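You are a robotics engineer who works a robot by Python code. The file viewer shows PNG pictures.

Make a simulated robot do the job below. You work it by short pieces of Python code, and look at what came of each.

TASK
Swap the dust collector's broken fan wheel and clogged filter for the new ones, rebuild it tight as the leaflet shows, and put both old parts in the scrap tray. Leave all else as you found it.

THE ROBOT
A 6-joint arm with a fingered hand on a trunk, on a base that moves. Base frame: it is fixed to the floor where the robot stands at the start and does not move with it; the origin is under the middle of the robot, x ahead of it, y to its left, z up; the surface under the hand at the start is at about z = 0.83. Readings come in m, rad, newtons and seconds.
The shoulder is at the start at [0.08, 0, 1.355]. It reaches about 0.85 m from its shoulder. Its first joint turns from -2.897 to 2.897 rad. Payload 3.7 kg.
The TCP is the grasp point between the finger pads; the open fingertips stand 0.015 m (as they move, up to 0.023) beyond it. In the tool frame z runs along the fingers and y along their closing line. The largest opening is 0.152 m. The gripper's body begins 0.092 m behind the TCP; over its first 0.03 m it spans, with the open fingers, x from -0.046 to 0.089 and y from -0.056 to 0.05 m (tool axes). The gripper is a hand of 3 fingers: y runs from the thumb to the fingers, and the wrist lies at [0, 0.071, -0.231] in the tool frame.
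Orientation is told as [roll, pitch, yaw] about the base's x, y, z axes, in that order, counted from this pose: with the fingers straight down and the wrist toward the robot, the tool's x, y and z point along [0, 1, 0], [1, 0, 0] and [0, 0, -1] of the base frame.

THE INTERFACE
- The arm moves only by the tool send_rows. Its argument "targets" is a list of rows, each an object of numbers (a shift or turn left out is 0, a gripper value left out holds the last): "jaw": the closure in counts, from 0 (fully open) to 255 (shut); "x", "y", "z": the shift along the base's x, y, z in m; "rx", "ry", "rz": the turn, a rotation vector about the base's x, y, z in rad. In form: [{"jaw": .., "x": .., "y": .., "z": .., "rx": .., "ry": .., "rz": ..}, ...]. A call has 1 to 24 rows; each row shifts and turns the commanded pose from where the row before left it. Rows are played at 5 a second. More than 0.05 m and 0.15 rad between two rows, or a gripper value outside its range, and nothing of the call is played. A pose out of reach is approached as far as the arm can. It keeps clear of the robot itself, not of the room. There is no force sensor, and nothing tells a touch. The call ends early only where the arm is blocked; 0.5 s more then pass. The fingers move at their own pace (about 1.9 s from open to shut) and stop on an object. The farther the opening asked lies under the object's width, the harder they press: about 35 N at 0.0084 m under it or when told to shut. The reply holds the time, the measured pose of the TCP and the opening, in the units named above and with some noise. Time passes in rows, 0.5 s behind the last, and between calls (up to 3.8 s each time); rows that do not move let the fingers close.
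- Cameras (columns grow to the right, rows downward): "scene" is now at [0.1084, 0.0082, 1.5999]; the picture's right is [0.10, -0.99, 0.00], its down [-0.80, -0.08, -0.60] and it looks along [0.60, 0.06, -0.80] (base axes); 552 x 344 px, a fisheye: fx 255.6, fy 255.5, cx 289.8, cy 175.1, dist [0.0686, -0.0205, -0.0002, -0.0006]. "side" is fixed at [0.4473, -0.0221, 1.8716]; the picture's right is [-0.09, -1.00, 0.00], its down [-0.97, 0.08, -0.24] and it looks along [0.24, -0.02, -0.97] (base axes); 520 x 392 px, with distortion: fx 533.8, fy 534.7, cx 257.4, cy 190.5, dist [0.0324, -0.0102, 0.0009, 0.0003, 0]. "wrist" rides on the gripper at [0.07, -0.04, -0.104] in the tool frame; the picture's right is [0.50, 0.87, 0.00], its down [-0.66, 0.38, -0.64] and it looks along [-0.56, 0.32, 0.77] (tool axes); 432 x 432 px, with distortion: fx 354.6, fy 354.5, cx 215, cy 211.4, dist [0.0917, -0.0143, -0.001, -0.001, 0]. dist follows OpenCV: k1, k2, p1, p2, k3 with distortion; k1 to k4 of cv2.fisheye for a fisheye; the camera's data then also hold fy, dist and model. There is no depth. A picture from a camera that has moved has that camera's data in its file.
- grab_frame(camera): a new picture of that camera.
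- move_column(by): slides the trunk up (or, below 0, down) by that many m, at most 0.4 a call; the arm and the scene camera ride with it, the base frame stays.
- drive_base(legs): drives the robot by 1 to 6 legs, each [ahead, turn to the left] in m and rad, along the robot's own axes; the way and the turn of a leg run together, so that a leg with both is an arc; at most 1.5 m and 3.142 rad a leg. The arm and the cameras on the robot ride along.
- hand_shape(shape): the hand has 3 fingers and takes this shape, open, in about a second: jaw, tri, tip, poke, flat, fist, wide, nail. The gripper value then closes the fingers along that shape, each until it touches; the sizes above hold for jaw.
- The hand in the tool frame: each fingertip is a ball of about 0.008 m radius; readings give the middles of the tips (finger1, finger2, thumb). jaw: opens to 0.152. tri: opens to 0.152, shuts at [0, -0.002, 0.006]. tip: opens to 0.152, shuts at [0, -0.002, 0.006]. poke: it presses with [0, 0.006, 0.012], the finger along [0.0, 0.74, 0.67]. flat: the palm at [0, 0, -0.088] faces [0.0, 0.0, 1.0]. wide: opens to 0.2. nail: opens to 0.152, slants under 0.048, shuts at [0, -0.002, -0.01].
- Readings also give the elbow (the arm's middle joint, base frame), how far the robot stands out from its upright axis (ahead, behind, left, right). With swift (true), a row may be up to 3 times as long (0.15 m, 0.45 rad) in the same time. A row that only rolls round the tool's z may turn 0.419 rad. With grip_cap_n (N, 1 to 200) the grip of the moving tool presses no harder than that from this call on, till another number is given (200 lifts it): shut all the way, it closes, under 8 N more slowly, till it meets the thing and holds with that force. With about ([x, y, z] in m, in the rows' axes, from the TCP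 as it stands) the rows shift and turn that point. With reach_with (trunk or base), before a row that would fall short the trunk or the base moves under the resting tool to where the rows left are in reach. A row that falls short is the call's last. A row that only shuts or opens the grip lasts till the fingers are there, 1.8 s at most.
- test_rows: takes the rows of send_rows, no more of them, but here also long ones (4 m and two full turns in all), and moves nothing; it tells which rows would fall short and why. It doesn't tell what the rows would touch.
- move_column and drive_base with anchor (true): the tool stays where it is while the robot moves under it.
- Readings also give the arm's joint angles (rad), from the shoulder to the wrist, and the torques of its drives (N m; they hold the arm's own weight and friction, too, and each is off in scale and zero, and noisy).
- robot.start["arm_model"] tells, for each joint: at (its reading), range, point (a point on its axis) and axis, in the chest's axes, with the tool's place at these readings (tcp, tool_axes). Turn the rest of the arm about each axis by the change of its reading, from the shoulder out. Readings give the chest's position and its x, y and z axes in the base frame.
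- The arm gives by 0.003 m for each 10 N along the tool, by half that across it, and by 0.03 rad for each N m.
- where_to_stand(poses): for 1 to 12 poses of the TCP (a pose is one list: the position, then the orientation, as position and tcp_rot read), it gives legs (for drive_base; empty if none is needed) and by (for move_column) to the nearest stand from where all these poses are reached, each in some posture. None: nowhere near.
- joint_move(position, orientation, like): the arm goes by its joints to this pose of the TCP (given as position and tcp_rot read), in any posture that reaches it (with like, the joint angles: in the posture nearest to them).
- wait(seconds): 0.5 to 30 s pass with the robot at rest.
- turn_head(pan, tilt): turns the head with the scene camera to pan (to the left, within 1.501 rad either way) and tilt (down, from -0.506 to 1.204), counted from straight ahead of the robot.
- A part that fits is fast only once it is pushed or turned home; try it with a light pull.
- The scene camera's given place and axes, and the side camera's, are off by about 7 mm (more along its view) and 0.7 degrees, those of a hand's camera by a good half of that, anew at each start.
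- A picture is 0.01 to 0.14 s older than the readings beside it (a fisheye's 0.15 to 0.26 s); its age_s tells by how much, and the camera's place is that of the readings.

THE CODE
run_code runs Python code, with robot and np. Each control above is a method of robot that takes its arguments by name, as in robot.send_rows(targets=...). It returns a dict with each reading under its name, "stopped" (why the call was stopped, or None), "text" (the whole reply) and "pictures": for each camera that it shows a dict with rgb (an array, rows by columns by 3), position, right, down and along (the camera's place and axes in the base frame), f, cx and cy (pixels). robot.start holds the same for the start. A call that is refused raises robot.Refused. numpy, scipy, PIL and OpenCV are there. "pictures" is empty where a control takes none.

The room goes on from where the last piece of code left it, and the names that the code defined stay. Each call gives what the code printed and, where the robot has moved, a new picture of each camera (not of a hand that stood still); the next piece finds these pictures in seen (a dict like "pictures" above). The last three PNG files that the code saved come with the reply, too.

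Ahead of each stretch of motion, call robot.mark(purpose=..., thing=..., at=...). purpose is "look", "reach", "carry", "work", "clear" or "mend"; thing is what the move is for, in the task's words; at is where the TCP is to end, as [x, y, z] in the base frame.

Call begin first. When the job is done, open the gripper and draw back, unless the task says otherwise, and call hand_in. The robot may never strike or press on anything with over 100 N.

Request:
begin()

```text
The code runs in /workdir/runs/start0.
t: 0.0
position: [0.4248, 0.4239, 0.9963]
tcp_rot: [-0.001, 0.0, 0.0]
finger_gap: 0.1519
shape: jaw
fingertips: [[0.073, 0.0428, 0.0063], [-0.0731, 0.0418, 0.0057], [-0.0008, -0.0846, 0.0065]]
joint angles: [-0.794, 1.218, 0.0, 0.319, 0.532, -2.011, 0.908]
joint torques: [-0.14, 16.87, -0.3, 4.0, 0.47, -0.27, -0.03]
elbow: [0.3145, 0.2408, 1.2695]
trunk travel left (down, up): [-0.715, 0.125]
robot x, y, heading: [0.0002, -0.0001, -0.005]
stands out: [0.557, 0.268, 0.519, 0.304]
chest position: [0.0011, 0.0003, 1.3547]
chest axes: [[1.0, 0.0, 0.0], [0.0, 1.0, -0.0002], [0.0, 0.0002, 1.0]]
head pan, tilt: [0.101, 0.929]
at 0 s; pictures: scene, wrist, side
```

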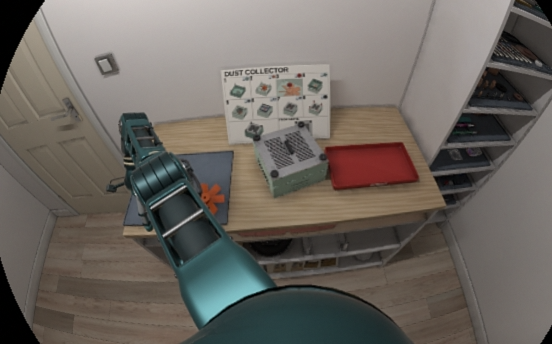

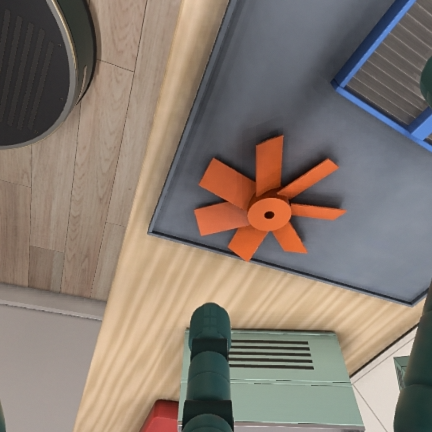

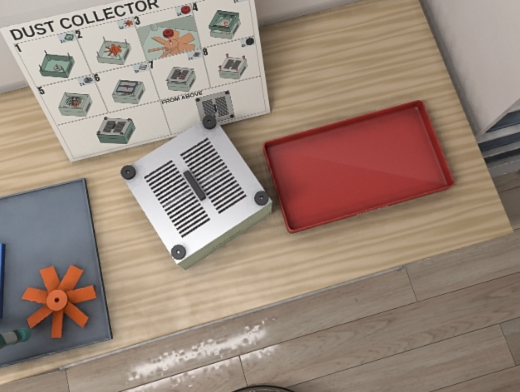

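```python
import cv2, json
from PIL import Image
print(robot.start.keys())
for k,v in robot.start.items():
    if k not in('pictures',): print(k, v)
for c,p in robot.start['pictures'].items():
    print(c,{k:(v if k!='rgb' else v.shape) for k,v in p.items()})
def up(img,box,s,name):
    x0,y0,x1,y1=box
    im=cv2.resize(img[y0:y1,x0:x1],None,fx=s,fy=s,interpolation=cv2.INTER_CUBIC)
    Image.fromarray(im).save(name)
P=robot.start['pictures']
up(P['side']['rgb'],(0,0,290,170),5,'a.png')
up(P['scene']['rgb'],(205,55,345,205),7,'b.png')
up(P['side']['rgb'],(100,100,290,280),5,'c.png')
```

```text
dict_keys(['stopped', 'text', 't', 'position', 'tcp_rot', 'finger_gap', 'shape', 'fingertips', 'joint angles', 'joint torques', 'elbow', 'trunk travel left (down, up)', 'robot x, y, heading', 'stands out', 'chest position', 'chest axes', 'head pan, tilt', 'pictures', 'arm_model'])
stopped None
text t: 0.0
position: [0.4248, 0.4239, 0.9963]
tcp_rot: [-0.001, 0.0, 0.0]
finger_gap: 0.1519
shape: jaw
fingertips: [[0.073, 0.0428, 0.0063], [-0.0731, 0.0418, 0.0057], [-0.0008, -0.0846, 0.0065]]
joint angles: [-0.794, 1.218, 0.0, 0.319, 0.532, -2.011, 0.908]
joint torques: [-0.14, 16.87, -0.3, 4.0, 0.47, -0.27, -0.03]
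elbow: [0.3145, 0.2408, 1.2695]
trunk travel left (down, up): [-0.715, 0.125]
robot x, y, heading: [0.0002, -0.0001, -0.005]
stands out: [0.557, 0.268, 0.519, 0.304]
chest position: [0.0011, 0.0003, 1.3547]
chest axes: [[1.0, 0.0, 0.0], [0.0, 1.0, -0.0002], [0.0, 0.0002, 1.0]]
head pan, tilt: [0.101, 0.929]
t 0.0
position [0.4248, 0.4239, 0.9963]
tcp_rot [-0.001, 0.0, 0.0]
finger_gap 0.1519
shape jaw
fingertips [[0.073, 0.0428, 0.0063], [-0.0731, 0.0418, 0.0057], [-0.0008, -0.0846, 0.0065]]
joint angles [-0.794, 1.218, 0.0, 0.319, 0.532, -2.011, 0.908]
joint torques [-0.14, 16.87, -0.3, 4.0, 0.47, -0.27, -0.03]
elbow [0.3145, 0.2408, 1.2695]
trunk travel left (down, up) [-0.715, 0.125]
robot x, y, heading [0.0002, -0.0001, -0.005]
stands out [0.557, 0.268, 0.519, 0.304]
chest position [0.0011, 0.0003, 1.3547]
chest axes [[1.0, 0.0, 0.0], [0.0, 1.0, -0.0002], [0.0, 0.0002, 1.0]]
head pan, tilt [0.101, 0.929]
arm_model {'at': [-0.795, 1.21859, 0.0, 0.31992, 0.53163, -2.0101, 0.90792], 'range': [[-2.86234, 2.86234], [-1.15192, 2.16421], [0.0, 0.0], [0.03491, 2.56563], [-2.86234, 2.86234], [-2.00713, 0.95993], [-3.00197, 3.00197]], 'point': [[0.08, -0.0002, 0.0983], [0.08, -0.0002, 0.0001], [0.1473, 0.0684, -0.0352], [0.3128, 0.2371, -0.0847], [0.3706, 0.2961, -0.1224], [0.4952, 0.423, -0.1281], [0.4502, 0.423, -0.1818]], 'axis': [[0.0, 0.0002, -1.0], [0.7138, -0.7003, -0.0001], [0.0, 0.0, 0.0], [0.7138, -0.7003, -0.0001], [0.6999, 0.7135, -0.0321], [0.6039, -0.6152, -0.5067], [-0.6427, 0.0001, -0.7661]], 'slides': [False, False, False, False, False, False, False], 'tcp': [0.4245, 0.4231, -0.3587], 'tool_axes': [[-0.0001, 1.0, 0.0002], [1.0, 0.0001, 0.0001], [0.0001, 0.0002, -1.0]]}
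scene {'position': array([0.1084, 0.0082, 1.5999]), 'right': array([ 1.008e-01, -9.949e-01,  2.000e-04]), 'down': array([-0.7971, -0.0809, -0.5984]), 'along': array([ 0.5953,  0.0602, -0.8012]), 'f': 255.6, 'cx': 289.8, 'cy': 175.1, 'fy': 255.5, 'dist': array([ 0.0686, -0.0205, -0.0002, -0.0006]), 'model': 'fisheye', 'age_s': 0.23, 'rgb': (344, 552, 3)}
wrist {'position': array([0.3831, 0.4938, 1.0989]), 'right': array([8.652e-01, 5.015e-01, 2.000e-04]), 'down': array([ 0.3839, -0.6626,  0.6432]), 'along': array([ 0.3226, -0.5564, -0.7657]), 'f': 354.6, 'cx': 215.0, 'cy': 211.4, 'fy': 354.5, 'dist': array([ 0.0917, -0.0143, -0.001 , -0.001 ,  0.    ]), 'model': 'radial', 'age_s': 0.074, 'rgb': (432, 432, 3)}
side {'position': array([ 0.4473, -0.0221,  1.8716]), 'right': array([-0.0869, -0.9962,  0.    ]), 'down': array([-0.967 ,  0.0844, -0.2403]), 'along': array([ 0.2394, -0.0209, -0.9707]), 'f': 533.8, 'cx': 257.4, 'cy': 190.5, 'fy': 534.7, 'dist': array([ 0.0324, -0.0102,  0.0009,  0.0003,  0.    ]), 'model': 'radial', 'age_s': 0.071, 'rgb': (392, 520, 3)}
at 0 s; pictures: a.png, b.png, c.png
```

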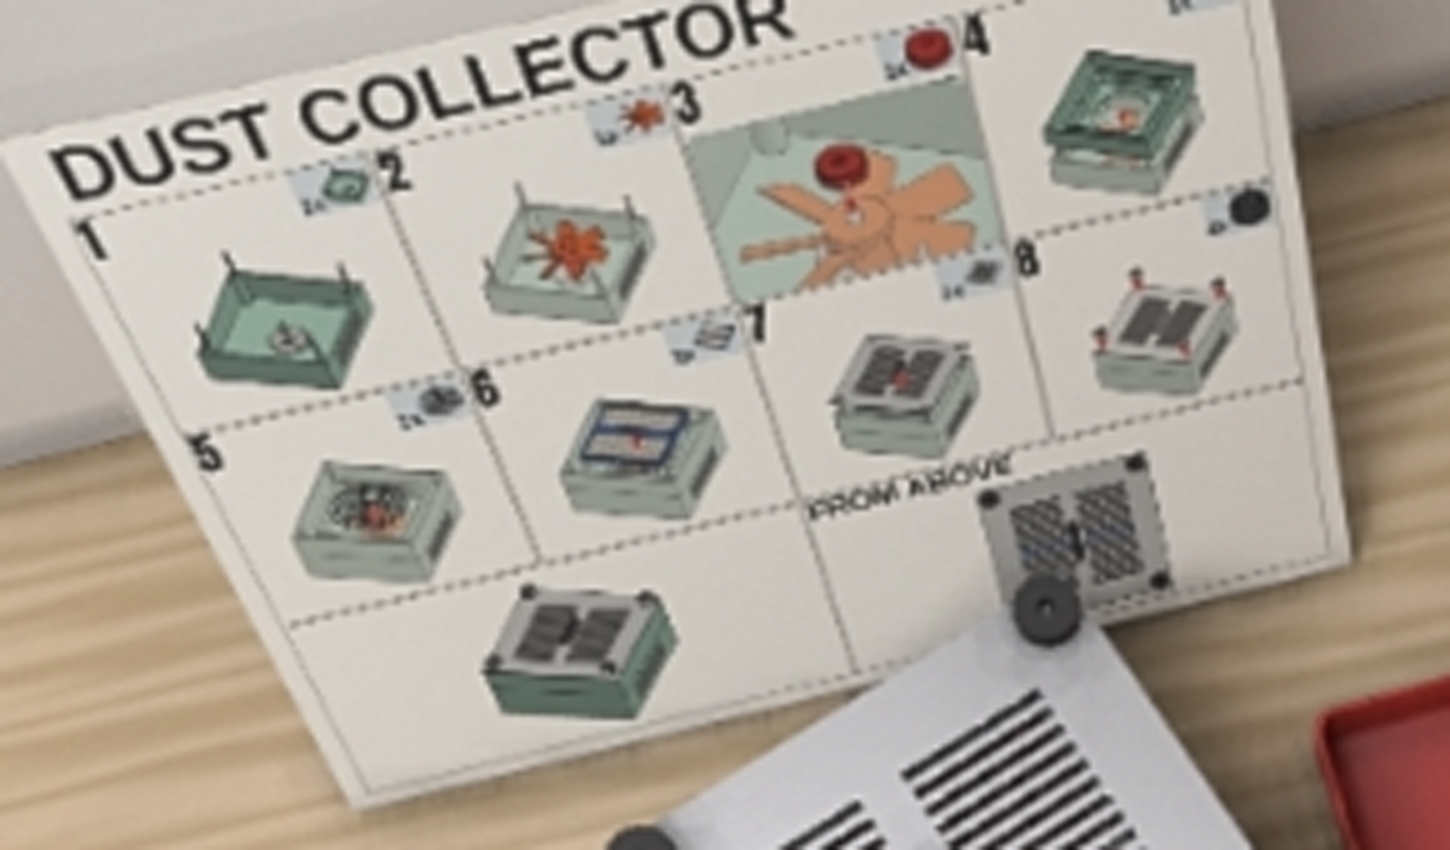

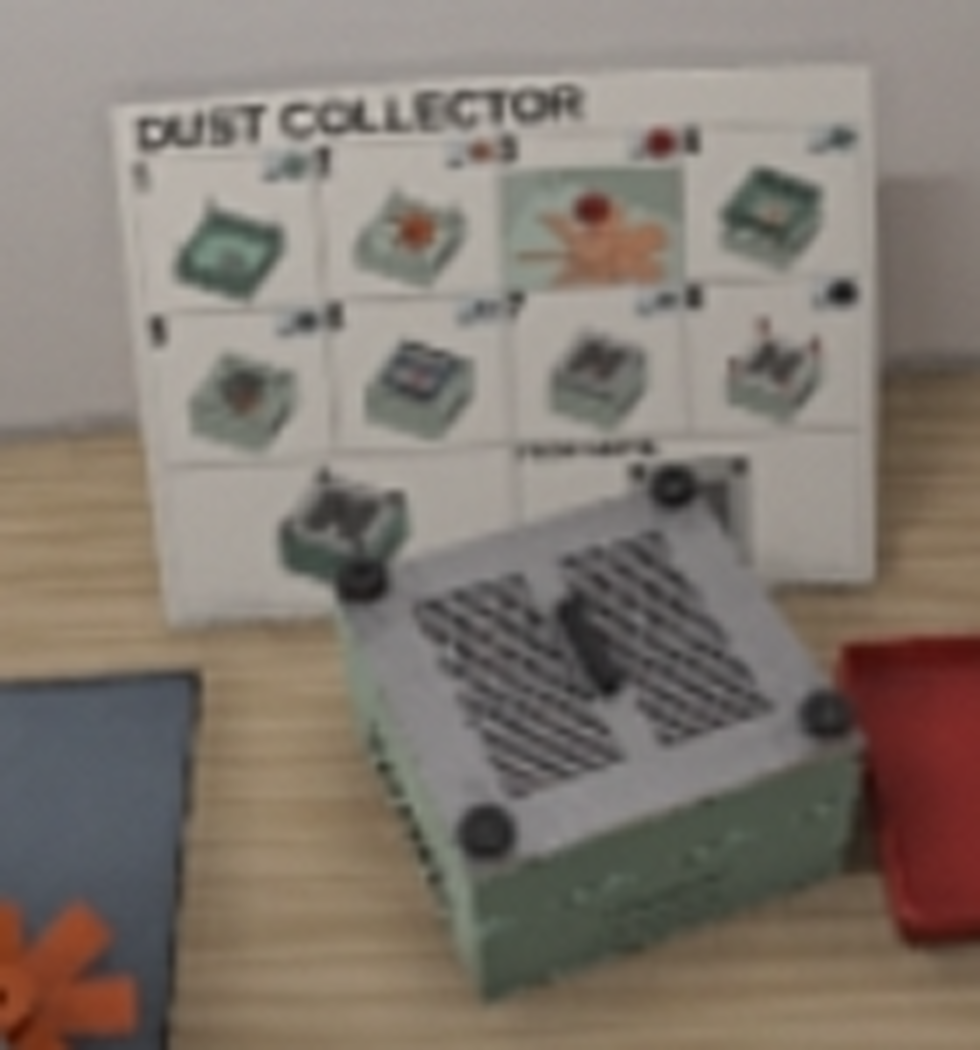

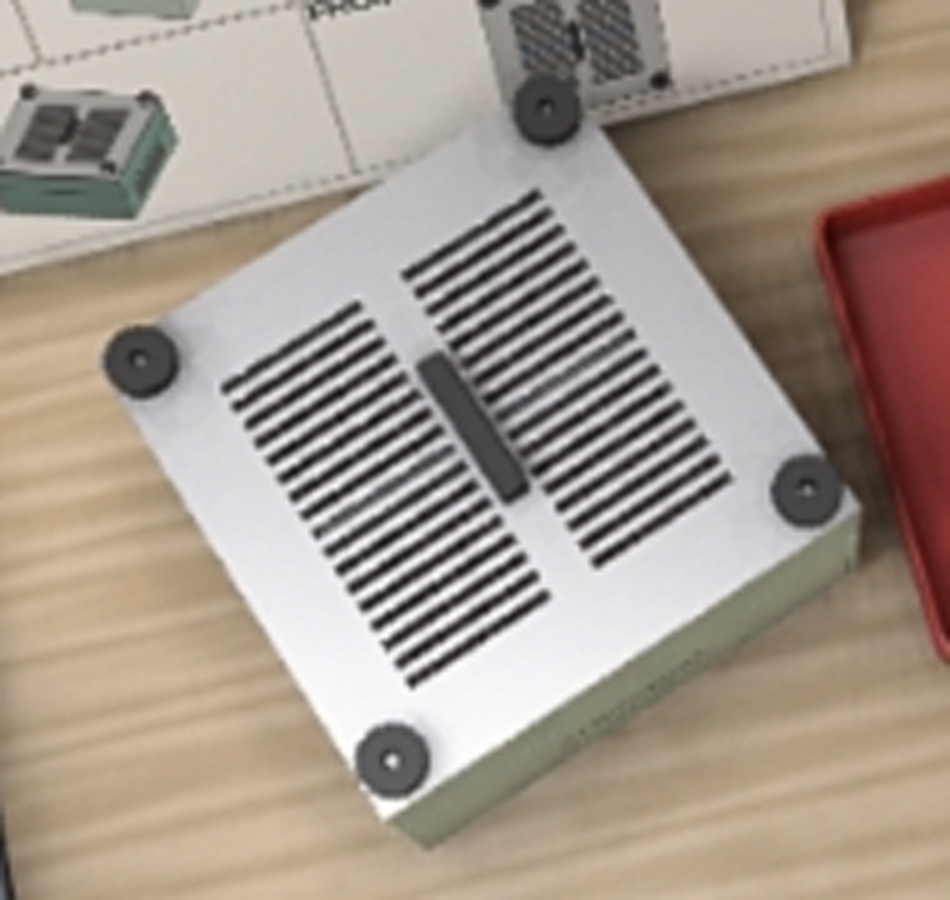

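```python
def avg(cam,n=8):
    ims=[]
    for i in range(n):
        r=robot.grab_frame(camera=cam)
        p=r['pictures'][cam]
        ims.append(p['rgb'].astype(np.float32))
    q=dict(p); q['rgb']=np.clip(np.mean(ims,0),0,255).astype(np.uint8); q['fl']=np.mean(ims,0)
    return q,r
S0,r=avg('side',10)
print(r['t'], r.keys())
C0,r=avg('scene',6)
W0,r=avg('wrist',4)
print(r['t'])
def upl(img,box,s,name,sharp=0.8):
    x0,y0,x1,y1=box
    im=cv2.resize(img[y0:y1,x0:x1].astype(np.float32),None,fx=s,fy=s,interpolation=cv2.INTER_LANCZOS4)
    if sharp:
        b=cv2.GaussianBlur(im,(0,0),s*0.9); im=im+sharp*(im-b)
    Image.fromarray(np.clip(im,0,255).astype(np.uint8)).save(name)
upl(S0['fl'],(20,0,150,125),9,'a.png')
upl(S0['fl'],(130,0,270,135),9,'b.png')
upl(C0['fl'],(90,40,470,290),3,'c.png')
```

```text
Traceback (most recent call last):
  File "code2", line 11, in <module>
    print(r['t'], r.keys())
          ~^^^^^
KeyError: 't'
at 0 s; pictures: none, as the robot has not moved
```

```python
print(r.keys(), r['text'])
C0,r=avg('scene',6)
W0,r=avg('wrist',4)
def upl(img,box,s,name,sharp=0.8):
    x0,y0,x1,y1=box
    im=cv2.resize(img[y0:y1,x0:x1].astype(np.float32),None,fx=s,fy=s,interpolation=cv2.INTER_LANCZOS4)
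    if sharp:
        b=cv2.GaussianBlur(im,(0,0),s*0.9); im=im+sharp*(im-b)
    Image.fromarray(np.clip(im,0,255).astype(np.uint8)).save(name)
upl(S0['fl'],(20,0,150,125),9,'a.png')
upl(S0['fl'],(130,0,270,135),9,'b.png')
upl(C0['fl'],(90,40,470,290),3,'c.png')
```

```text
dict_keys(['stopped', 'text', 'taken', 'pictures']) taken
at 0 s; pictures: a.png, b.png, c.png
```

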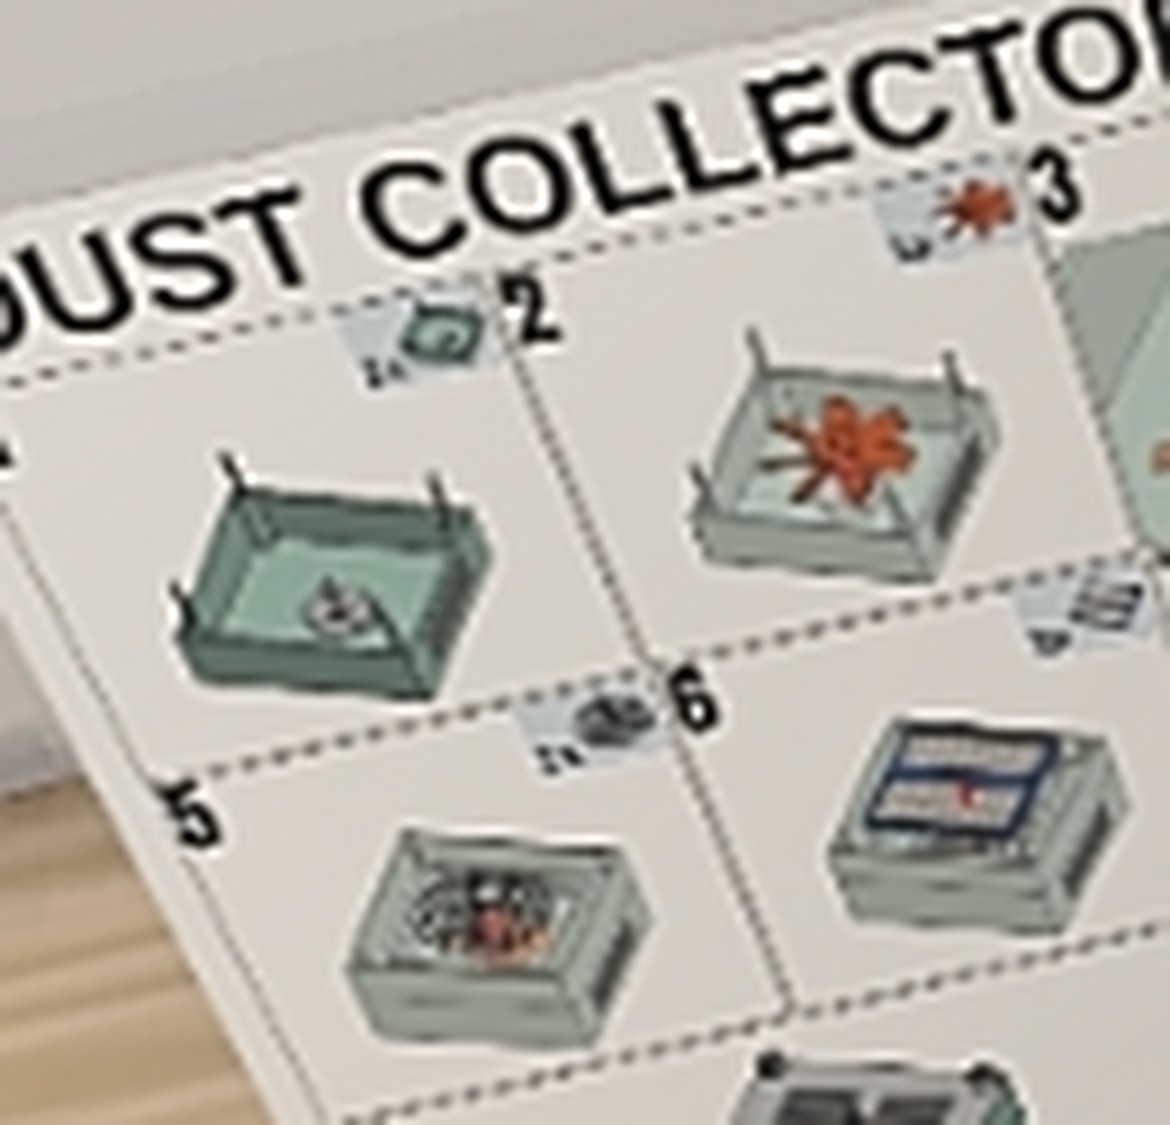

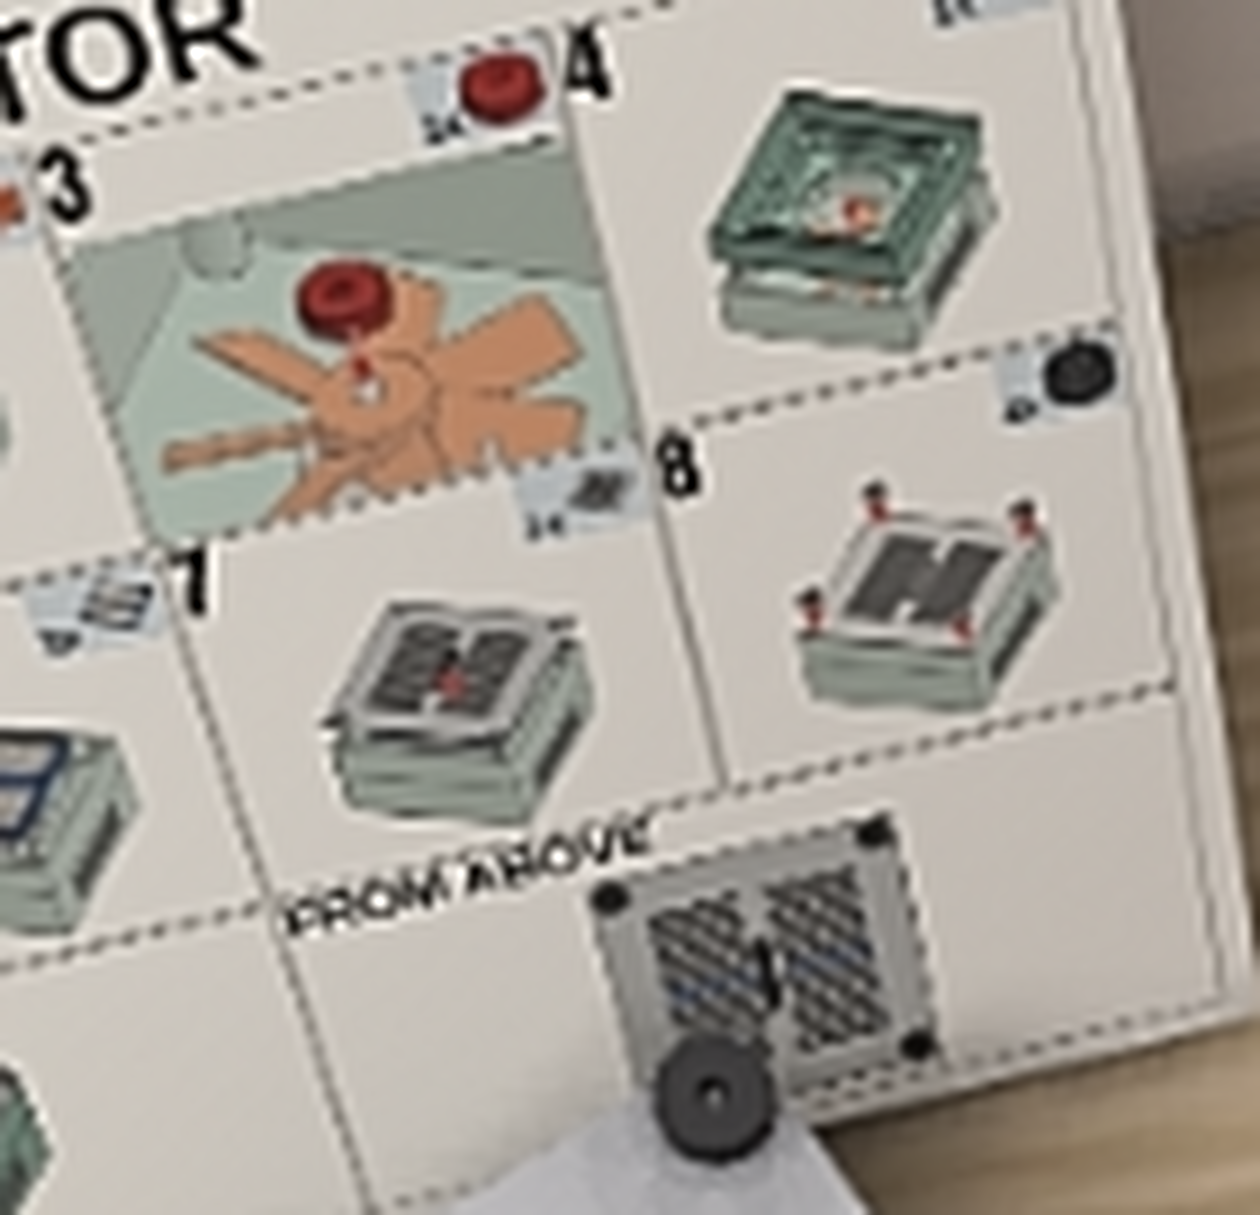

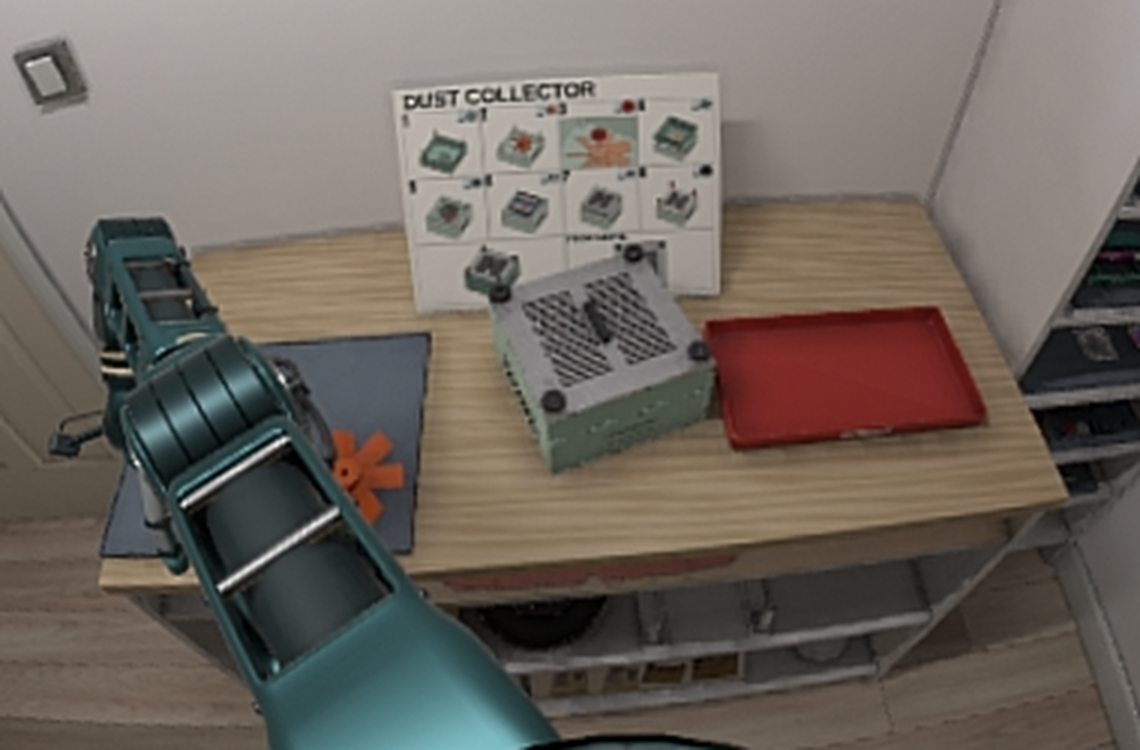

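```python
from scipy.spatial.transform import Rotation as Rot
from scipy.optimize import least_squares
np.set_printoptions(precision=4,suppress=True,linewidth=160)
def KK(p): return np.array([[p['f'],0,p['cx']],[0,p['fy'],p['cy']],[0,0,1.]])
def RR(p):
    M=np.array([p['right'],p['down'],p['along']]).T
    u,s,vt=np.linalg.svd(M); return u@vt
def nrm(p,uv):
    uv=np.array(uv,float).reshape(-1,1,2)
    if p['model']=='fisheye': n=cv2.fisheye.undistortPoints(uv,KK(p),np.array(p['dist']))
    else: n=cv2.undistortPoints(uv,KK(p),np.array(p['dist']))
    return n.reshape(-1,2)
def ray(p,uv):
    n=nrm(p,uv); d=np.c_[n,np.ones(len(n))]@RR(p).T
    d/=np.linalg.norm(d,axis=1)[:,None]
    return d
def onz(p,uv,z):
    d=ray(p,uv); o=np.array(p['position'])
    X=o+d*((z-o[2])/d[:,2])[:,None]
    return X[0] if len(X)==1 else X
def proj(p,X):
    X=np.array(X,float).reshape(-1,3); c=(X-p['position'])@RR(p)
    if p['model']=='fisheye': uv,_=cv2.fisheye.projectPoints(c.reshape(-1,1,3),np.zeros(3),np.zeros(3),KK(p),np.array(p['dist']))
    else: uv,_=cv2.projectPoints(c,np.zeros(3),np.zeros(3),KK(p),np.array(p['dist']))
    uv=uv.reshape(-1,2); return uv[0] if len(uv)==1 else uv
def tri(obs):
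    A=np.zeros((3,3));b=np.zeros(3)
    for p,uv in obs:
        d=ray(p,uv)[0]; M=np.eye(3)-np.outer(d,d); A+=M; b+=M@p['position']
    X=np.linalg.solve(A,b)
    return X,[np.round(proj(p,X)-uv,1) for p,uv in obs]
# pixel helpers from crops
def cp(box0,s,xy): return (box0[0]+(xy[0]+.5)/s-.5, box0[1]+(xy[1]+.5)/s-.5)
sn={'FL':cp((100,100),5,(392,761)),'BL':cp((100,100),5,(140,360)),'BR':cp((100,100),5,(546,108)),'FR':cp((100,100),5,(807,489))}
cn={'FL':cp((205,55),7,(487,830)),'BL':cp((205,55),7,(362,578)),'BR':cp((205,55),7,(672,484)),'FR':cp((205,55),7,(826,712))}
for k in sn: print(k,tri([(S0,sn[k]),(C0,cn[k])]))
print('fan',tri([(S0,(56.5,299.5)),(W0,(269,214.5)),(C0,(205,197))]))
print('fan',tri([(S0,(56.5,299.5)),(W0,(269,214.5))]))
print('base corner',tri([(S0,cp((100,100),5,(428,850))),(C0,cp((205,55),7,(487,1000)))]))
print('lid corner',tri([(S0,cp((100,100),5,(385,820))),(C0,cp((205,55),7,(478,880)))]))
print('tray',onz(S0,[(264,144),(421,100),(454,183),(290,232)],0.85))
print('mat',onz(S0,[(86,179),(112,338)],0.835), onz(W0,[(148,233),(411,305)],0.835))
print('table',onz(S0,[(513,235),(65,367),(425,0),(0,92)],0.83))
print('table scene',onz(C0,[(446,207),(123,235),(398,106),(153,123)],0.83))
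print('mat scene',onz(C0,[(233,151),(227,224),(124,225)],0.83))
print('leaflet',onz(S0,[(71,161),(270,112)],0.83), tri([(S0,(0,27)),(C0,(221,70))]))
upl(W0['fl'],(130,0,432,432),3,'a.png',0.3)
upl(S0['fl'],(0,160,130,392),5,'b.png',0.3)
```

```text
FL (array([0.5743, 0.1021, 0.9762]), [array([-0.9,  0.1]), array([0.5, 0.1])])
BL (array([0.7206, 0.1833, 0.9788]), [array([-1.8,  0.2]), array([0.9, 0.1])])
BR (array([0.7999, 0.0364, 0.9829]), [array([-1.6,  0.1]), array([0.8, 0.1])])
FR (array([ 0.6546, -0.0445,  0.9803]), [array([-1.1,  0. ]), array([0.6, 0.1])])
fan (array([0.5243, 0.3439, 0.8674]), [array([-1.3, -1. ]), array([0.5, 2.3]), array([0.2, 1.1])])
fan (array([0.5234, 0.3433, 0.864 ]), [array([-0.3, -0.5]), array([-1.2, -0.2])])
base corner (array([0.5557, 0.1054, 0.8644]), [array([-0.7,  0.1]), array([0.4, 0. ])])
lid corner (array([0.5564, 0.1057, 0.9633]), [array([ 0., -0.]), array([-0., -0.])])
tray [[ 0.7941 -0.0657  0.85  ]
 [ 0.8603 -0.3948  0.85  ]
 [ 0.6809 -0.4312  0.85  ]
 [ 0.6116 -0.0997  0.85  ]]
mat [[0.7566 0.296  0.835 ]
 [0.4449 0.2502 0.835 ]] [[0.4496 0.2429 0.835 ]
 [0.7726 0.2929 0.835 ]]
table [[ 0.5718 -0.5346  0.83  ]
 [ 0.4015  0.3384  0.83  ]
 [ 1.0999 -0.4474  0.83  ]
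 [ 0.9622  0.4732  0.83  ]]
table scene [[ 0.5895 -0.542   0.83  ]
 [ 0.351   0.638   0.83  ]
 [ 1.1793 -0.4441  0.83  ]
 [ 0.933   0.7737  0.83  ]]
mat scene [[0.78   0.3109 0.83  ]
 [0.4547 0.2556 0.83  ]
 [0.3898 0.6518 0.83  ]]
leaflet [[ 0.7986  0.3273  0.83  ]
 [ 0.8696 -0.0853  0.83  ]] (array([0.9301, 0.3452, 1.117 ]), [array([-3.9,  0.3]), array([1.4, 0.2])])
at 0 s; pictures: a.png, b.png
```

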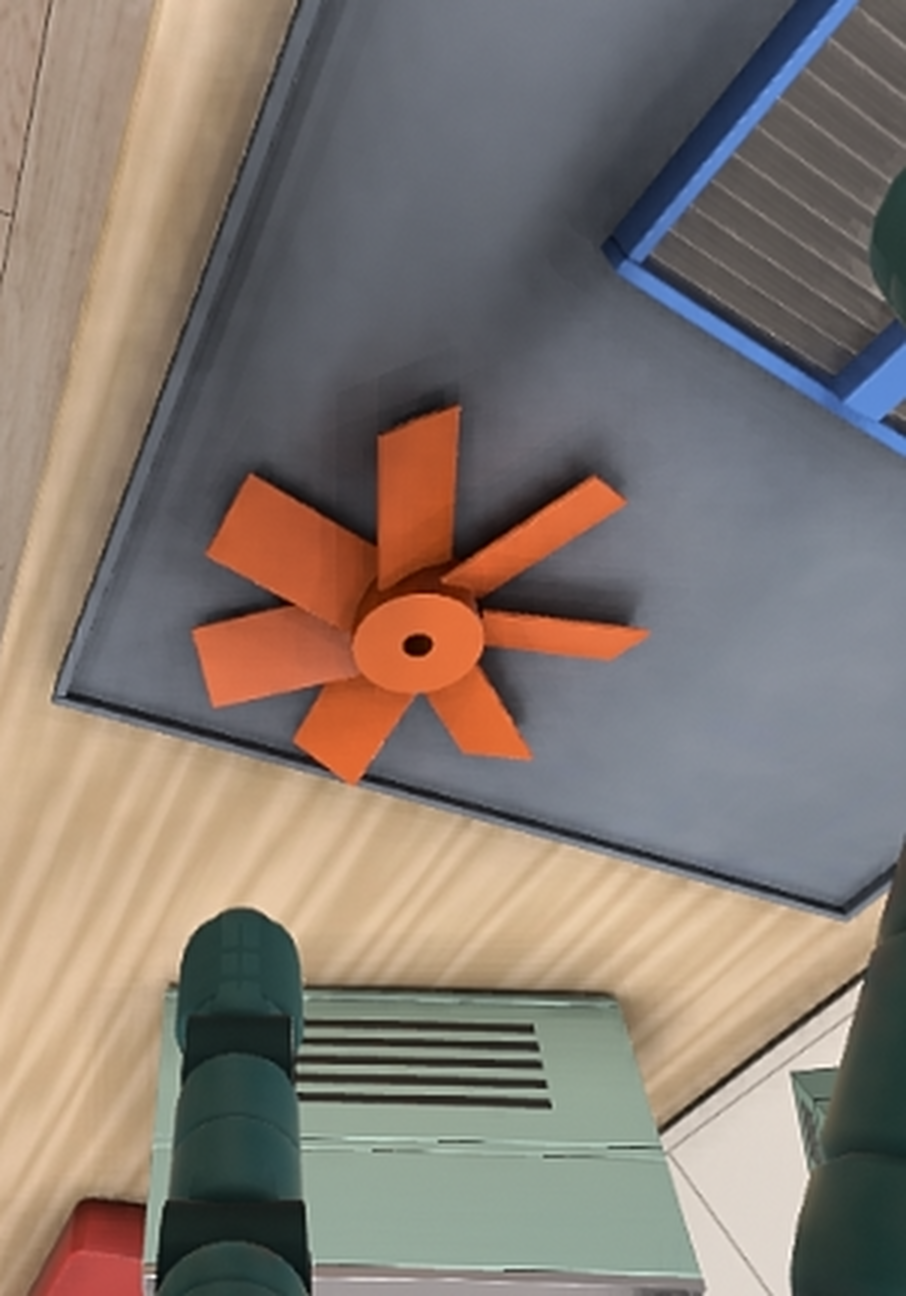

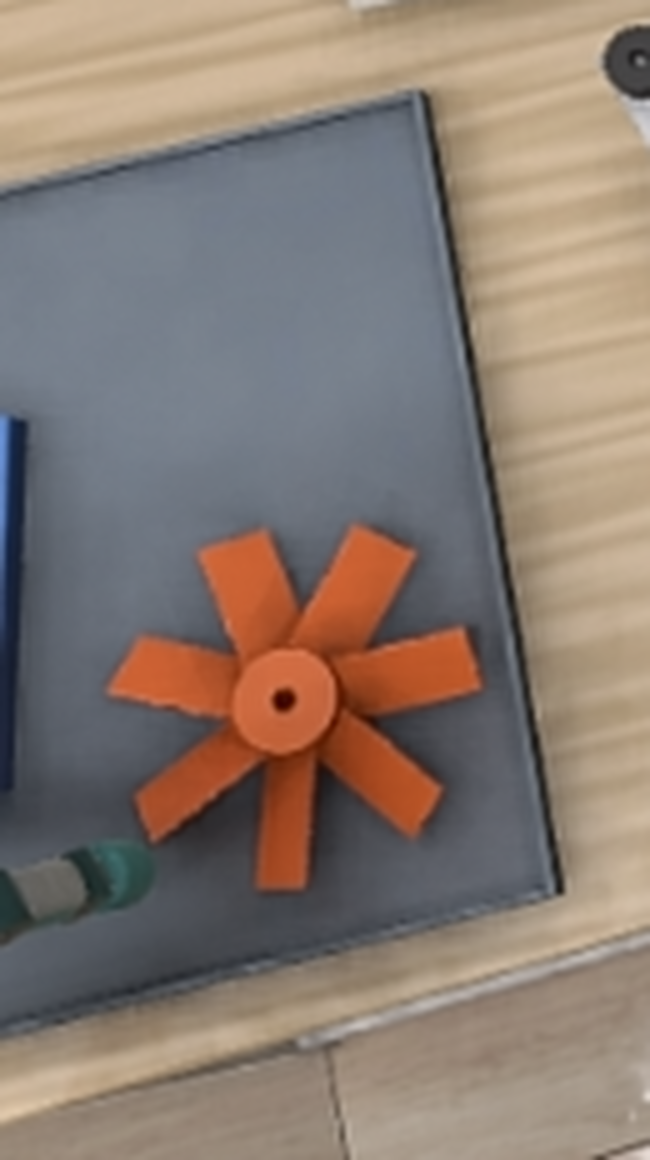

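```python
AM=robot.start['arm_model']
q0=np.array(AM['at']); PT=np.array(AM['point']); AX=np.array(AM['axis']); RG=np.array(AM['range'])
T0=np.array(AM['tcp']); R0=np.array(AM['tool_axes']).T
JI=[0,1,3,4,5,6]
def fk(q,full=False):
    R=np.eye(3); t=np.zeros(3); pts=[]
    for j in JI:
        a=AX[j]/np.linalg.norm(AX[j])
        Rj=Rot.from_rotvec(a*(q[j]-q0[j])).as_matrix()
        pts.append(R@PT[j]+t)
        tj=PT[j]-Rj@PT[j]
        t=R@tj+t; R=R@Rj
    if full: return R@T0+t, R@R0, pts
    return R@T0+t, R@R0
RT0=np.array([[0,1,0],[1,0,0],[0,0,-1.]]).T
def Rtool(rpy): return Rot.from_euler('xyz',rpy).as_matrix()@RT0
def ik(p,R,qs,chest=np.array([0.001,0,1.355])):
    def f(x):
        q=np.zeros(7); q[JI]=x
        a,b=fk(q)
        return np.r_[a+chest-p, 0.2*Rot.from_matrix(b@R.T).as_rotvec()]
    lo=RG[JI,0];hi=RG[JI,1]
    s=least_squares(f,np.clip(np.array(qs)[JI],lo+1e-4,hi-1e-4),bounds=(lo,hi),max_nfev=40)
    q=np.zeros(7); q[JI]=s.x
    return q,np.linalg.norm(s.fun)
NUT0={'FL':(0.574,0.102),'BL':(0.72,0.183),'BR':(0.80,0.036),'FR':(0.655,-0.045),'C':(0.687,0.069)}
import time
t=time.time()
for k,xy in NUT0.items():
  z=0.97 if k!='C' else 0.90
  for h in (1.2,1.28,1.355,1.42,1.48):
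    out=''
    p=np.array([*xy,z]); ch=np.array([0,0,h])
    qs,e=ik(p,Rtool([0,0,0]),q0,ch)
    res={}
    for sgn in (1,-1):
        q=qs
        for i in range(0,13):
            y=sgn*i*np.pi/12
            q,e=ik(p,Rtool([0,0,y]),q,ch)
            res[sgn*i]=(e,q)
    print(k,h,''.join('#' if res[i][0]<1e-3 else '.' for i in range(-12,13)), res[0][1])
print(time.time()-t)
```

```text
FL 1.2 ......................... [-0.1992  1.4904  0.      0.0349  0.1599 -2.0071  0.3131]
FL 1.28 ......................... [-0.1894  1.3783  0.      0.0349  0.1402 -2.0071  0.2466]
FL 1.355 ......................... [-0.1806  1.2858  0.      0.0349  0.128  -2.0071  0.1983]
FL 1.42 ...............#......... [-0.179   1.1026  0.      0.235   0.1268 -2.0068  0.1925]
FL 1.48 .................#....... [-0.1793  1.0094  0.      0.2352  0.1205 -1.8558  0.1761]
BL 1.2 ...#...................#. [-0.2519  1.5216  0.      0.1416  0.1926 -2.0071  0.3024]
BL 1.28 ........................# [-0.2521  1.3628  0.      0.2352  0.1837 -1.9501  0.2858]
BL 1.355 ......................... [-0.2531  1.2494  0.      0.2352  0.1739 -1.8128  0.2626]
BL 1.42 ......................... [-0.2543  1.1519  0.      0.2352  0.1681 -1.6816  0.2435]
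BL 1.48 ......................... [-0.2556  1.0631  0.      0.2352  0.1651 -1.5537  0.2266]
BR 1.2 ......................... [-0.0456  1.4803  0.      0.2351  0.0348 -1.9586  0.0539]
BR 1.28 ......................... [-0.0458  1.3632  0.      0.2351  0.0327 -1.8372  0.0497]
BR 1.355 ......................... [-0.046   1.2535  0.      0.2351  0.0313 -1.707   0.046 ]
BR 1.42 ......................... [-0.0463  1.1593  0.      0.2351  0.0306 -1.5847  0.0428]
BR 1.48 ......................... [-0.0465  1.0742  0.      0.2351  0.0302 -1.4678  0.04  ]
FR 1.2 .......#................. [ 0.0723  1.5326  0.      0.0349 -0.0572 -2.0071 -0.0984]
FR 1.28 ......................... [ 0.0699  1.4298  0.      0.0349 -0.0517 -2.0071 -0.081 ]
FR 1.355 ......#.................. [ 0.0693  1.2432  0.      0.2124 -0.0505 -2.0071 -0.0772]
FR 1.42 ......................... [ 0.0695  1.1329  0.      0.2351 -0.048  -1.8778 -0.0713]
FR 1.48 ....................#.... [ 0.0698  1.0408  0.      0.2351 -0.0463 -1.7346 -0.0657]
C 1.2 ...................#..... [-0.1019  1.4365  0.      0.0842  0.0756 -2.0071  0.1172]
C 1.28 .....#..............#.... [-0.1018  1.2499  0.      0.2352  0.0731 -1.9581  0.112 ]
C 1.355 ......................... [-0.1022  1.1348  0.      0.2352  0.0691 -1.7967  0.1019]
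C 1.42 ......................... [-0.1027  1.0363  0.      0.2352  0.067  -1.6461  0.0936]
C 1.48 ......................... [-0.1033  0.9474  0.      0.2352  0.0662 -1.5027  0.0865]
34.19910001754761
at 0 s; pictures: none, as the robot has not moved
```

```python
qz=np.zeros(7)
pz,Rz,ptsz=fk(qz,True)
print(pz,Rz,np.array(ptsz))
# axes at zero
def axes_at(q):
    R=np.eye(3);out=[]
    for j in JI:
        a=AX[j]/np.linalg.norm(AX[j]); out.append(R@a)
        R=R@Rot.from_rotvec(a*(q[j]-q0[j])).as_matrix()
    return np.array(out)
print(axes_at(qz))
WT=R0.T@(PT[5]-T0); print('wrist in tool',WT)
poses=[[*xy,0.97,0,0,y] for xy in list(NUT0.values())[:4] for y in (0.8,2.8)]
print(robot.where_to_stand(poses=poses)['text'])
for z in (0.1,0.2,0.3): print(onz(S0,[(258,386),(235,391),(292,391)],z))
```

```text
[ 0.1741 -0.     -0.825 ] [[ 0.      0.7659  0.6429]
 [ 1.     -0.0001  0.0002]
 [ 0.0002  0.6429 -0.7659]] [[ 0.08   -0.0002  0.0983]
 [ 0.08   -0.0002  0.0001]
 [ 0.115  -0.0001 -0.3412]
 [ 0.08   -0.0001 -0.4249]
 [ 0.0801 -0.0001 -0.6029]
 [ 0.0801 -0.0001 -0.6729]]
[[ 0.      0.0002 -1.    ]
 [-0.0001 -1.     -0.0002]
 [-0.0001 -1.     -0.0002]
 [ 0.      0.0002 -1.    ]
 [-0.     -1.     -0.0002]
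 [ 0.0002  0.0002 -1.    ]]
wrist in tool [-0.0001  0.0707 -0.2306]
legs: None
by: None
[[ 0.259  -0.0075  0.1   ]
 [ 0.2507  0.0651  0.1   ]
 [ 0.2354 -0.1117  0.1   ]]
[[ 0.2696 -0.0083  0.2   ]
 [ 0.2618  0.0602  0.2   ]
 [ 0.2473 -0.1066  0.2   ]]
[[ 0.2802 -0.0091  0.3   ]
 [ 0.2729  0.0553  0.3   ]
 [ 0.2593 -0.1016  0.3   ]]
at 0 s; pictures: scene, wrist, side
```

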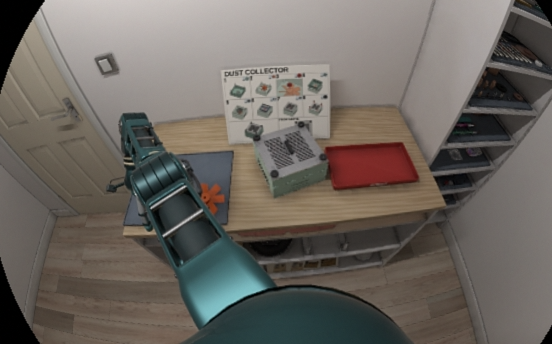

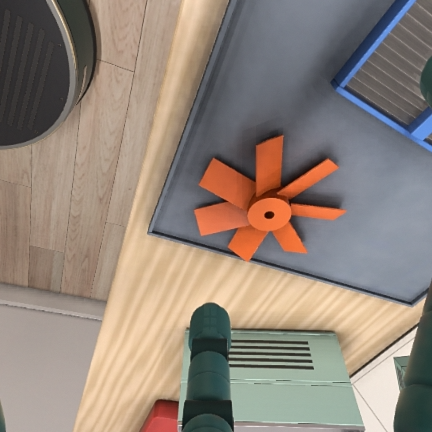

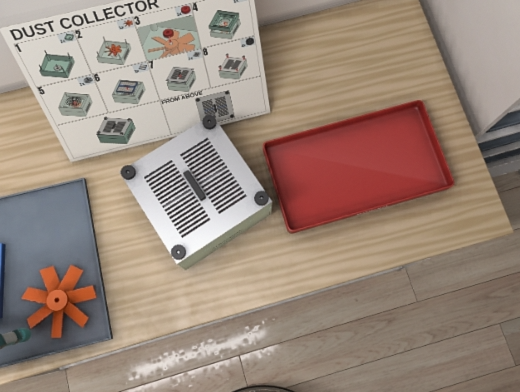

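```python
WT=np.array([0,0.0707,-0.2306])
RZ0=Rz.copy()
def rz(a): c,s=np.cos(a),np.sin(a); return np.array([[c,-s,0],[s,c,0],[0,0,1]])
def ry(a): c,s=np.cos(a),np.sin(a); return np.array([[c,0,s],[0,1,0],[-s,0,c]])
L1=np.hypot(0.035,0.3413); A1=np.arctan2(0.035,0.3413)
L2=np.hypot(0.035,0.6029-0.3412); A2=np.arctan2(-0.035,0.6029-0.3412)
def aik(p,R,base=(0,0,0),h=1.355,flip=False):
    B=rz(base[2]); w=B.T@(p+R@WT-np.array([base[0],base[1],h]))-np.array([0.08,0,0])
    Rl=B.T@R
    az=np.arctan2(w[1],w[0]); r=np.hypot(w[0],w[1]); d=np.hypot(r,w[2])
    c=(d*d-L1*L1-L2*L2)/(2*L1*L2)
    if abs(c)>1: return None
    e=np.arccos(c)
    th=np.arctan2(r,-w[2])-np.arctan2(L2*np.sin(e),L1+L2*np.cos(e))
    q2=th-A1; q4=e+A1-A2
    F=rz(az)@ry(-(q2+q4))
    M=F.T@Rl@RZ0.T   # = rz(-q5) ry(-q6) rz(-q7)
    b=np.arccos(np.clip(M[2,2],-1,1)); a=np.arctan2(M[1,2],M[0,2]); g=np.arctan2(M[2,1],-M[2,0])
    if flip: b=-b;a+=np.pi;g+=np.pi
    wr=lambda x:(x+np.pi)%(2*np.pi)-np.pi
    return np.array([-az,q2,0,q4,wr(-a),-b,wr(-g)])
def ok(q,m=0.02):
    if q is None: return False
    return all(RG[j,0]+m<=q[j]<=RG[j,1]-m for j in JI) and q[3]>0.36
print(aik(np.array(robot.start['position']),Rtool([0,0,0])),q0)
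def yawmap(p,base,h,rp=(0,0)):
    s=''
    for i in range(-18,19):
        R=Rtool([rp[0],rp[1],i*np.pi/18])
        s+='#' if ok(aik(np.array(p),R,base,h)) else ('f' if ok(aik(np.array(p),R,base,h,True)) else '.')
    return s
for D in (0.16,0.2):
  base=(D*np.cos(.15),D*np.sin(.15),0.15)
  for h in (1.2,1.28,1.355,1.42,1.48):
    print(D,h,' '.join(k+':'+yawmap([*xy,0.97 if k!='C' else 0.89],base,h) for k,xy in NUT0.items()))
upl(C0['fl'],(110,195,470,300),4,'a.png',0.3)
```

```text
None [-0.795   1.2186  0.      0.3199  0.5316 -2.0101  0.9079]
0.16 1.2 FL:..................................... BL:#...###...........................### BR:..######.....................######.. FR:..................................... C:..####..........................####.
0.16 1.28 FL:..................................... BL:#..######......................###### BR:..########.................########.. FR:.###...........................###... C:..#######....................#######.
0.16 1.355 FL:...####.........................####. BL:#..########..................######## BR:.##########...............##########. FR:#######.....................######..# C:..#########................#########.
0.16 1.42 FL:#.#######.....................####### BL:#..###########.............########## BR:.########...................########. FR:########..................#########.# C:..############..........############.
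0.16 1.48 FL:#.#########.................######### BL:#..###########.............########## BR:.######.......................######. FR:##########...............##########.# C:..###########............###########.
0.2 1.2 FL:..................................... BL:..................................... BR:..####.........................####.. FR:..................................... C:..##.............................##..
0.2 1.28 FL:..................................... BL:#...####........................##### BR:..######.....................######.. FR:..................................... C:..######......................######.
0.2 1.355 FL:#..####..........................#### BL:#..#######....................####### BR:.#########.................########.. FR:######.......................#####..# C:..########..................########.
0.2 1.42 FL:#..######.....................####### BL:#..#########................######### BR:.############...........############. FR:########...................#######..# C:..##########..............##########.
0.2 1.48 FL:#.#########..................######## BL:##.############...........########### BR:.#########.................#########. FR:#########................#########..# C:.###################################.
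at 0 s; pictures: a.png
```

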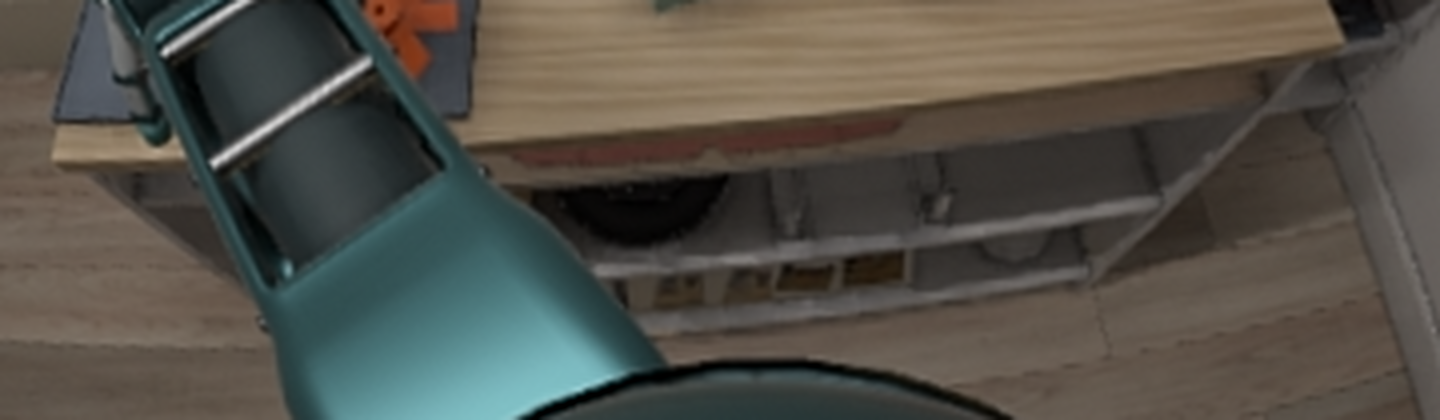

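```python
q=aik(np.array([0.6,0.1,0.97]),Rtool([0,0,2.2]),(0.1,0,0),1.42); print(q, fk(q)[0]+[0.1,0,1.42], Rot.from_matrix(fk(q)[1]@RT0.T).as_euler('xyz'))
n=np.array([np.cos(0.192),np.sin(0.192),0])
for nm,xy,zs in [('panel foot',(1090,285),(0,0.03)),('plinth',(800,320),(0,0.03,0.06)),('shelf front',(900,245),(0.3,0.35,0.4,0.45)),('panel top',(1312,62),(0.78,0.8)),('edge',(900,97),(0.83,)),('edge',(300,160),(0.83,))]:
    for z in zs:
        X=onz(C0,cp((110,195),4,xy),z); print(nm,X,X@n)
# base outline and table edge in the wrist picture
for z in (0.1,0.2,0.3):
    X=onz(W0,[(88,0),(97,50),(85,95),(50,135),(10,148)],z); print(z,np.hypot(X[:,0],X[:,1]))
X=onz(W0,[(182,0),(140,170),(103,322),(77,430)],0.83); print(X, X@n)
X=onz(W0,[(334,85),(415,0),(431,148),(341,92),(408,131),(431,108)],0.858); print(X)
print(onz(S0,[(4,244),(2,315)],0.855))
```

```text
[-0.3937  0.3814  0.      1.6474 -0.6926 -1.7762 -2.0423] [0.6001 0.0998 0.9703] [-0.0004  0.0002  2.2002]
panel foot [ 0.6212 -0.5466  0.    ] 0.5054471162546538
panel foot [ 0.6116 -0.5362  0.03  ] 0.49799400787386827
plinth [ 0.5361 -0.0735  0.    ] 0.5121918359039588
plinth [ 0.528  -0.0719  0.03  ] 0.5046122561252866
plinth [ 0.52   -0.0704  0.06  ] 0.49703267634661435
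shelf front [ 0.5679 -0.1836  0.3   ] 0.5224115210716024
shelf front [ 0.5502 -0.1762  0.35  ] 0.5064703457979571
shelf front [ 0.5325 -0.1689  0.4   ] 0.4905291705243119
shelf front [ 0.5149 -0.1615  0.45  ] 0.47458799525066653
panel top [ 0.6038 -0.5336  0.78  ] 0.49084903189871354
panel top [ 0.5917 -0.5204  0.8   ] 0.48150944937422663
edge [ 0.5119 -0.1034  0.83  ] 0.4827833041866117
edge [0.395 0.394 0.83 ] 0.4628908541589258
0.1 [0.2818 0.277  0.2728 0.3087 0.3513]
0.2 [0.3153 0.3035 0.2808 0.2762 0.2882]
0.3 [0.3491 0.3332 0.2989 0.2609 0.2401]
[[ 0.3885  0.4421  0.83  ]
 [ 0.4139  0.3066  0.83  ]
 [ 0.4644  0.0607  0.83  ]
 [ 0.542  -0.3008  0.83  ]] [0.4658 0.4648 0.4675 0.4746]
[[0.4982 0.4549 0.858 ]
 [0.5046 0.5127 0.858 ]
 [0.5939 0.4538 0.858 ]
 [0.5057 0.4536 0.858 ]
 [0.568  0.4554 0.858 ]
 [0.5673 0.4747 0.858 ]]
[[0.6359 0.4453 0.855 ]
 [0.5044 0.4449 0.855 ]]
at 0 s; pictures: none, as the robot has not moved
```

```python
LOG=[]  # wrist views with readings
def brief(r):
    print('t',r.get('t'),'pos',r['position'],'rot',r['tcp_rot'],'gap',r['finger_gap'],'stop',r['stopped'],'h',r['chest position'][2],'q',r['joint angles'])
W0['tcp']=np.array(robot.start['position']); W0['rot']=np.array(robot.start['tcp_rot'])
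robot.mark(purpose='reach',thing='thumb nuts of the dust collector',at=[0.72,0.183,0.97])
r=robot.drive_base(legs=[[0.18,0.25]])
print(r['text'])
W1,_=avg('wrist',3); W1['tcp']=np.array(r['position']); W1['rot']=np.array(r['tcp_rot'])
C1,_=avg('scene',3)
if r['stopped'] is None:
    r=robot.move_column(by=0.11)
    print(r['text'])
Image.fromarray(W1['rgb']).resize((864,864),Image.LANCZOS).save('a.png')
```

```text
t: 1.9
position: [0.4849, 0.5386, 0.9945]
tcp_rot: [0.0, 0.0, 0.251]
finger_gap: 0.1519
shape: jaw
fingertips: [[0.073, 0.0428, 0.0063], [-0.0731, 0.0418, 0.0057], [-0.0008, -0.0846, 0.0065]]
joint angles: [-0.794, 1.225, 0.0, 0.304, 0.529, -2.002, 0.902]
joint torques: [-0.1, 17.11, 0.11, 3.85, 0.42, -0.19, -0.09]
elbow: [0.4191, 0.3318, 1.2744]
trunk travel left (down, up): [-0.715, 0.125]
robot x, y, heading: [0.178, 0.0188, 0.253]
stands out: [0.559, 0.268, 0.52, 0.304]
chest position: [0.1782, 0.0239, 1.3554]
chest axes: [[0.9686, 0.2488, -0.0017], [-0.2488, 0.9686, -0.0005], [0.0015, 0.0009, 1.0]]
head pan, tilt: [0.101, 0.929]
t: 3.8
position: [0.4834, 0.5374, 1.1047]
tcp_rot: [0.0, 0.0, 0.251]
finger_gap: 0.1519
shape: jaw
fingertips: [[0.073, 0.0428, 0.0063], [-0.0731, 0.0418, 0.0057], [-0.0008, -0.0846, 0.0065]]
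joint angles: [-0.794, 1.227, 0.0, 0.304, 0.529, -2.004, 0.902]
joint torques: [-0.25, 17.13, -0.12, 3.8, 0.47, -0.33, 0.06]
elbow: [0.4223, 0.3284, 1.3824]
trunk travel left (down, up): [-0.825, 0.015]
robot x, y, heading: [0.178, 0.0188, 0.253]
stands out: [0.558, 0.268, 0.519, 0.304]
chest position: [0.177, 0.0225, 1.4645]
chest axes: [[0.9685, 0.2488, -0.0002], [-0.2488, 0.9685, -0.0002], [0.0002, 0.0003, 1.0]]
head pan, tilt: [0.101, 0.929]
at 4 s; pictures: scene, wrist, side, a.png
```

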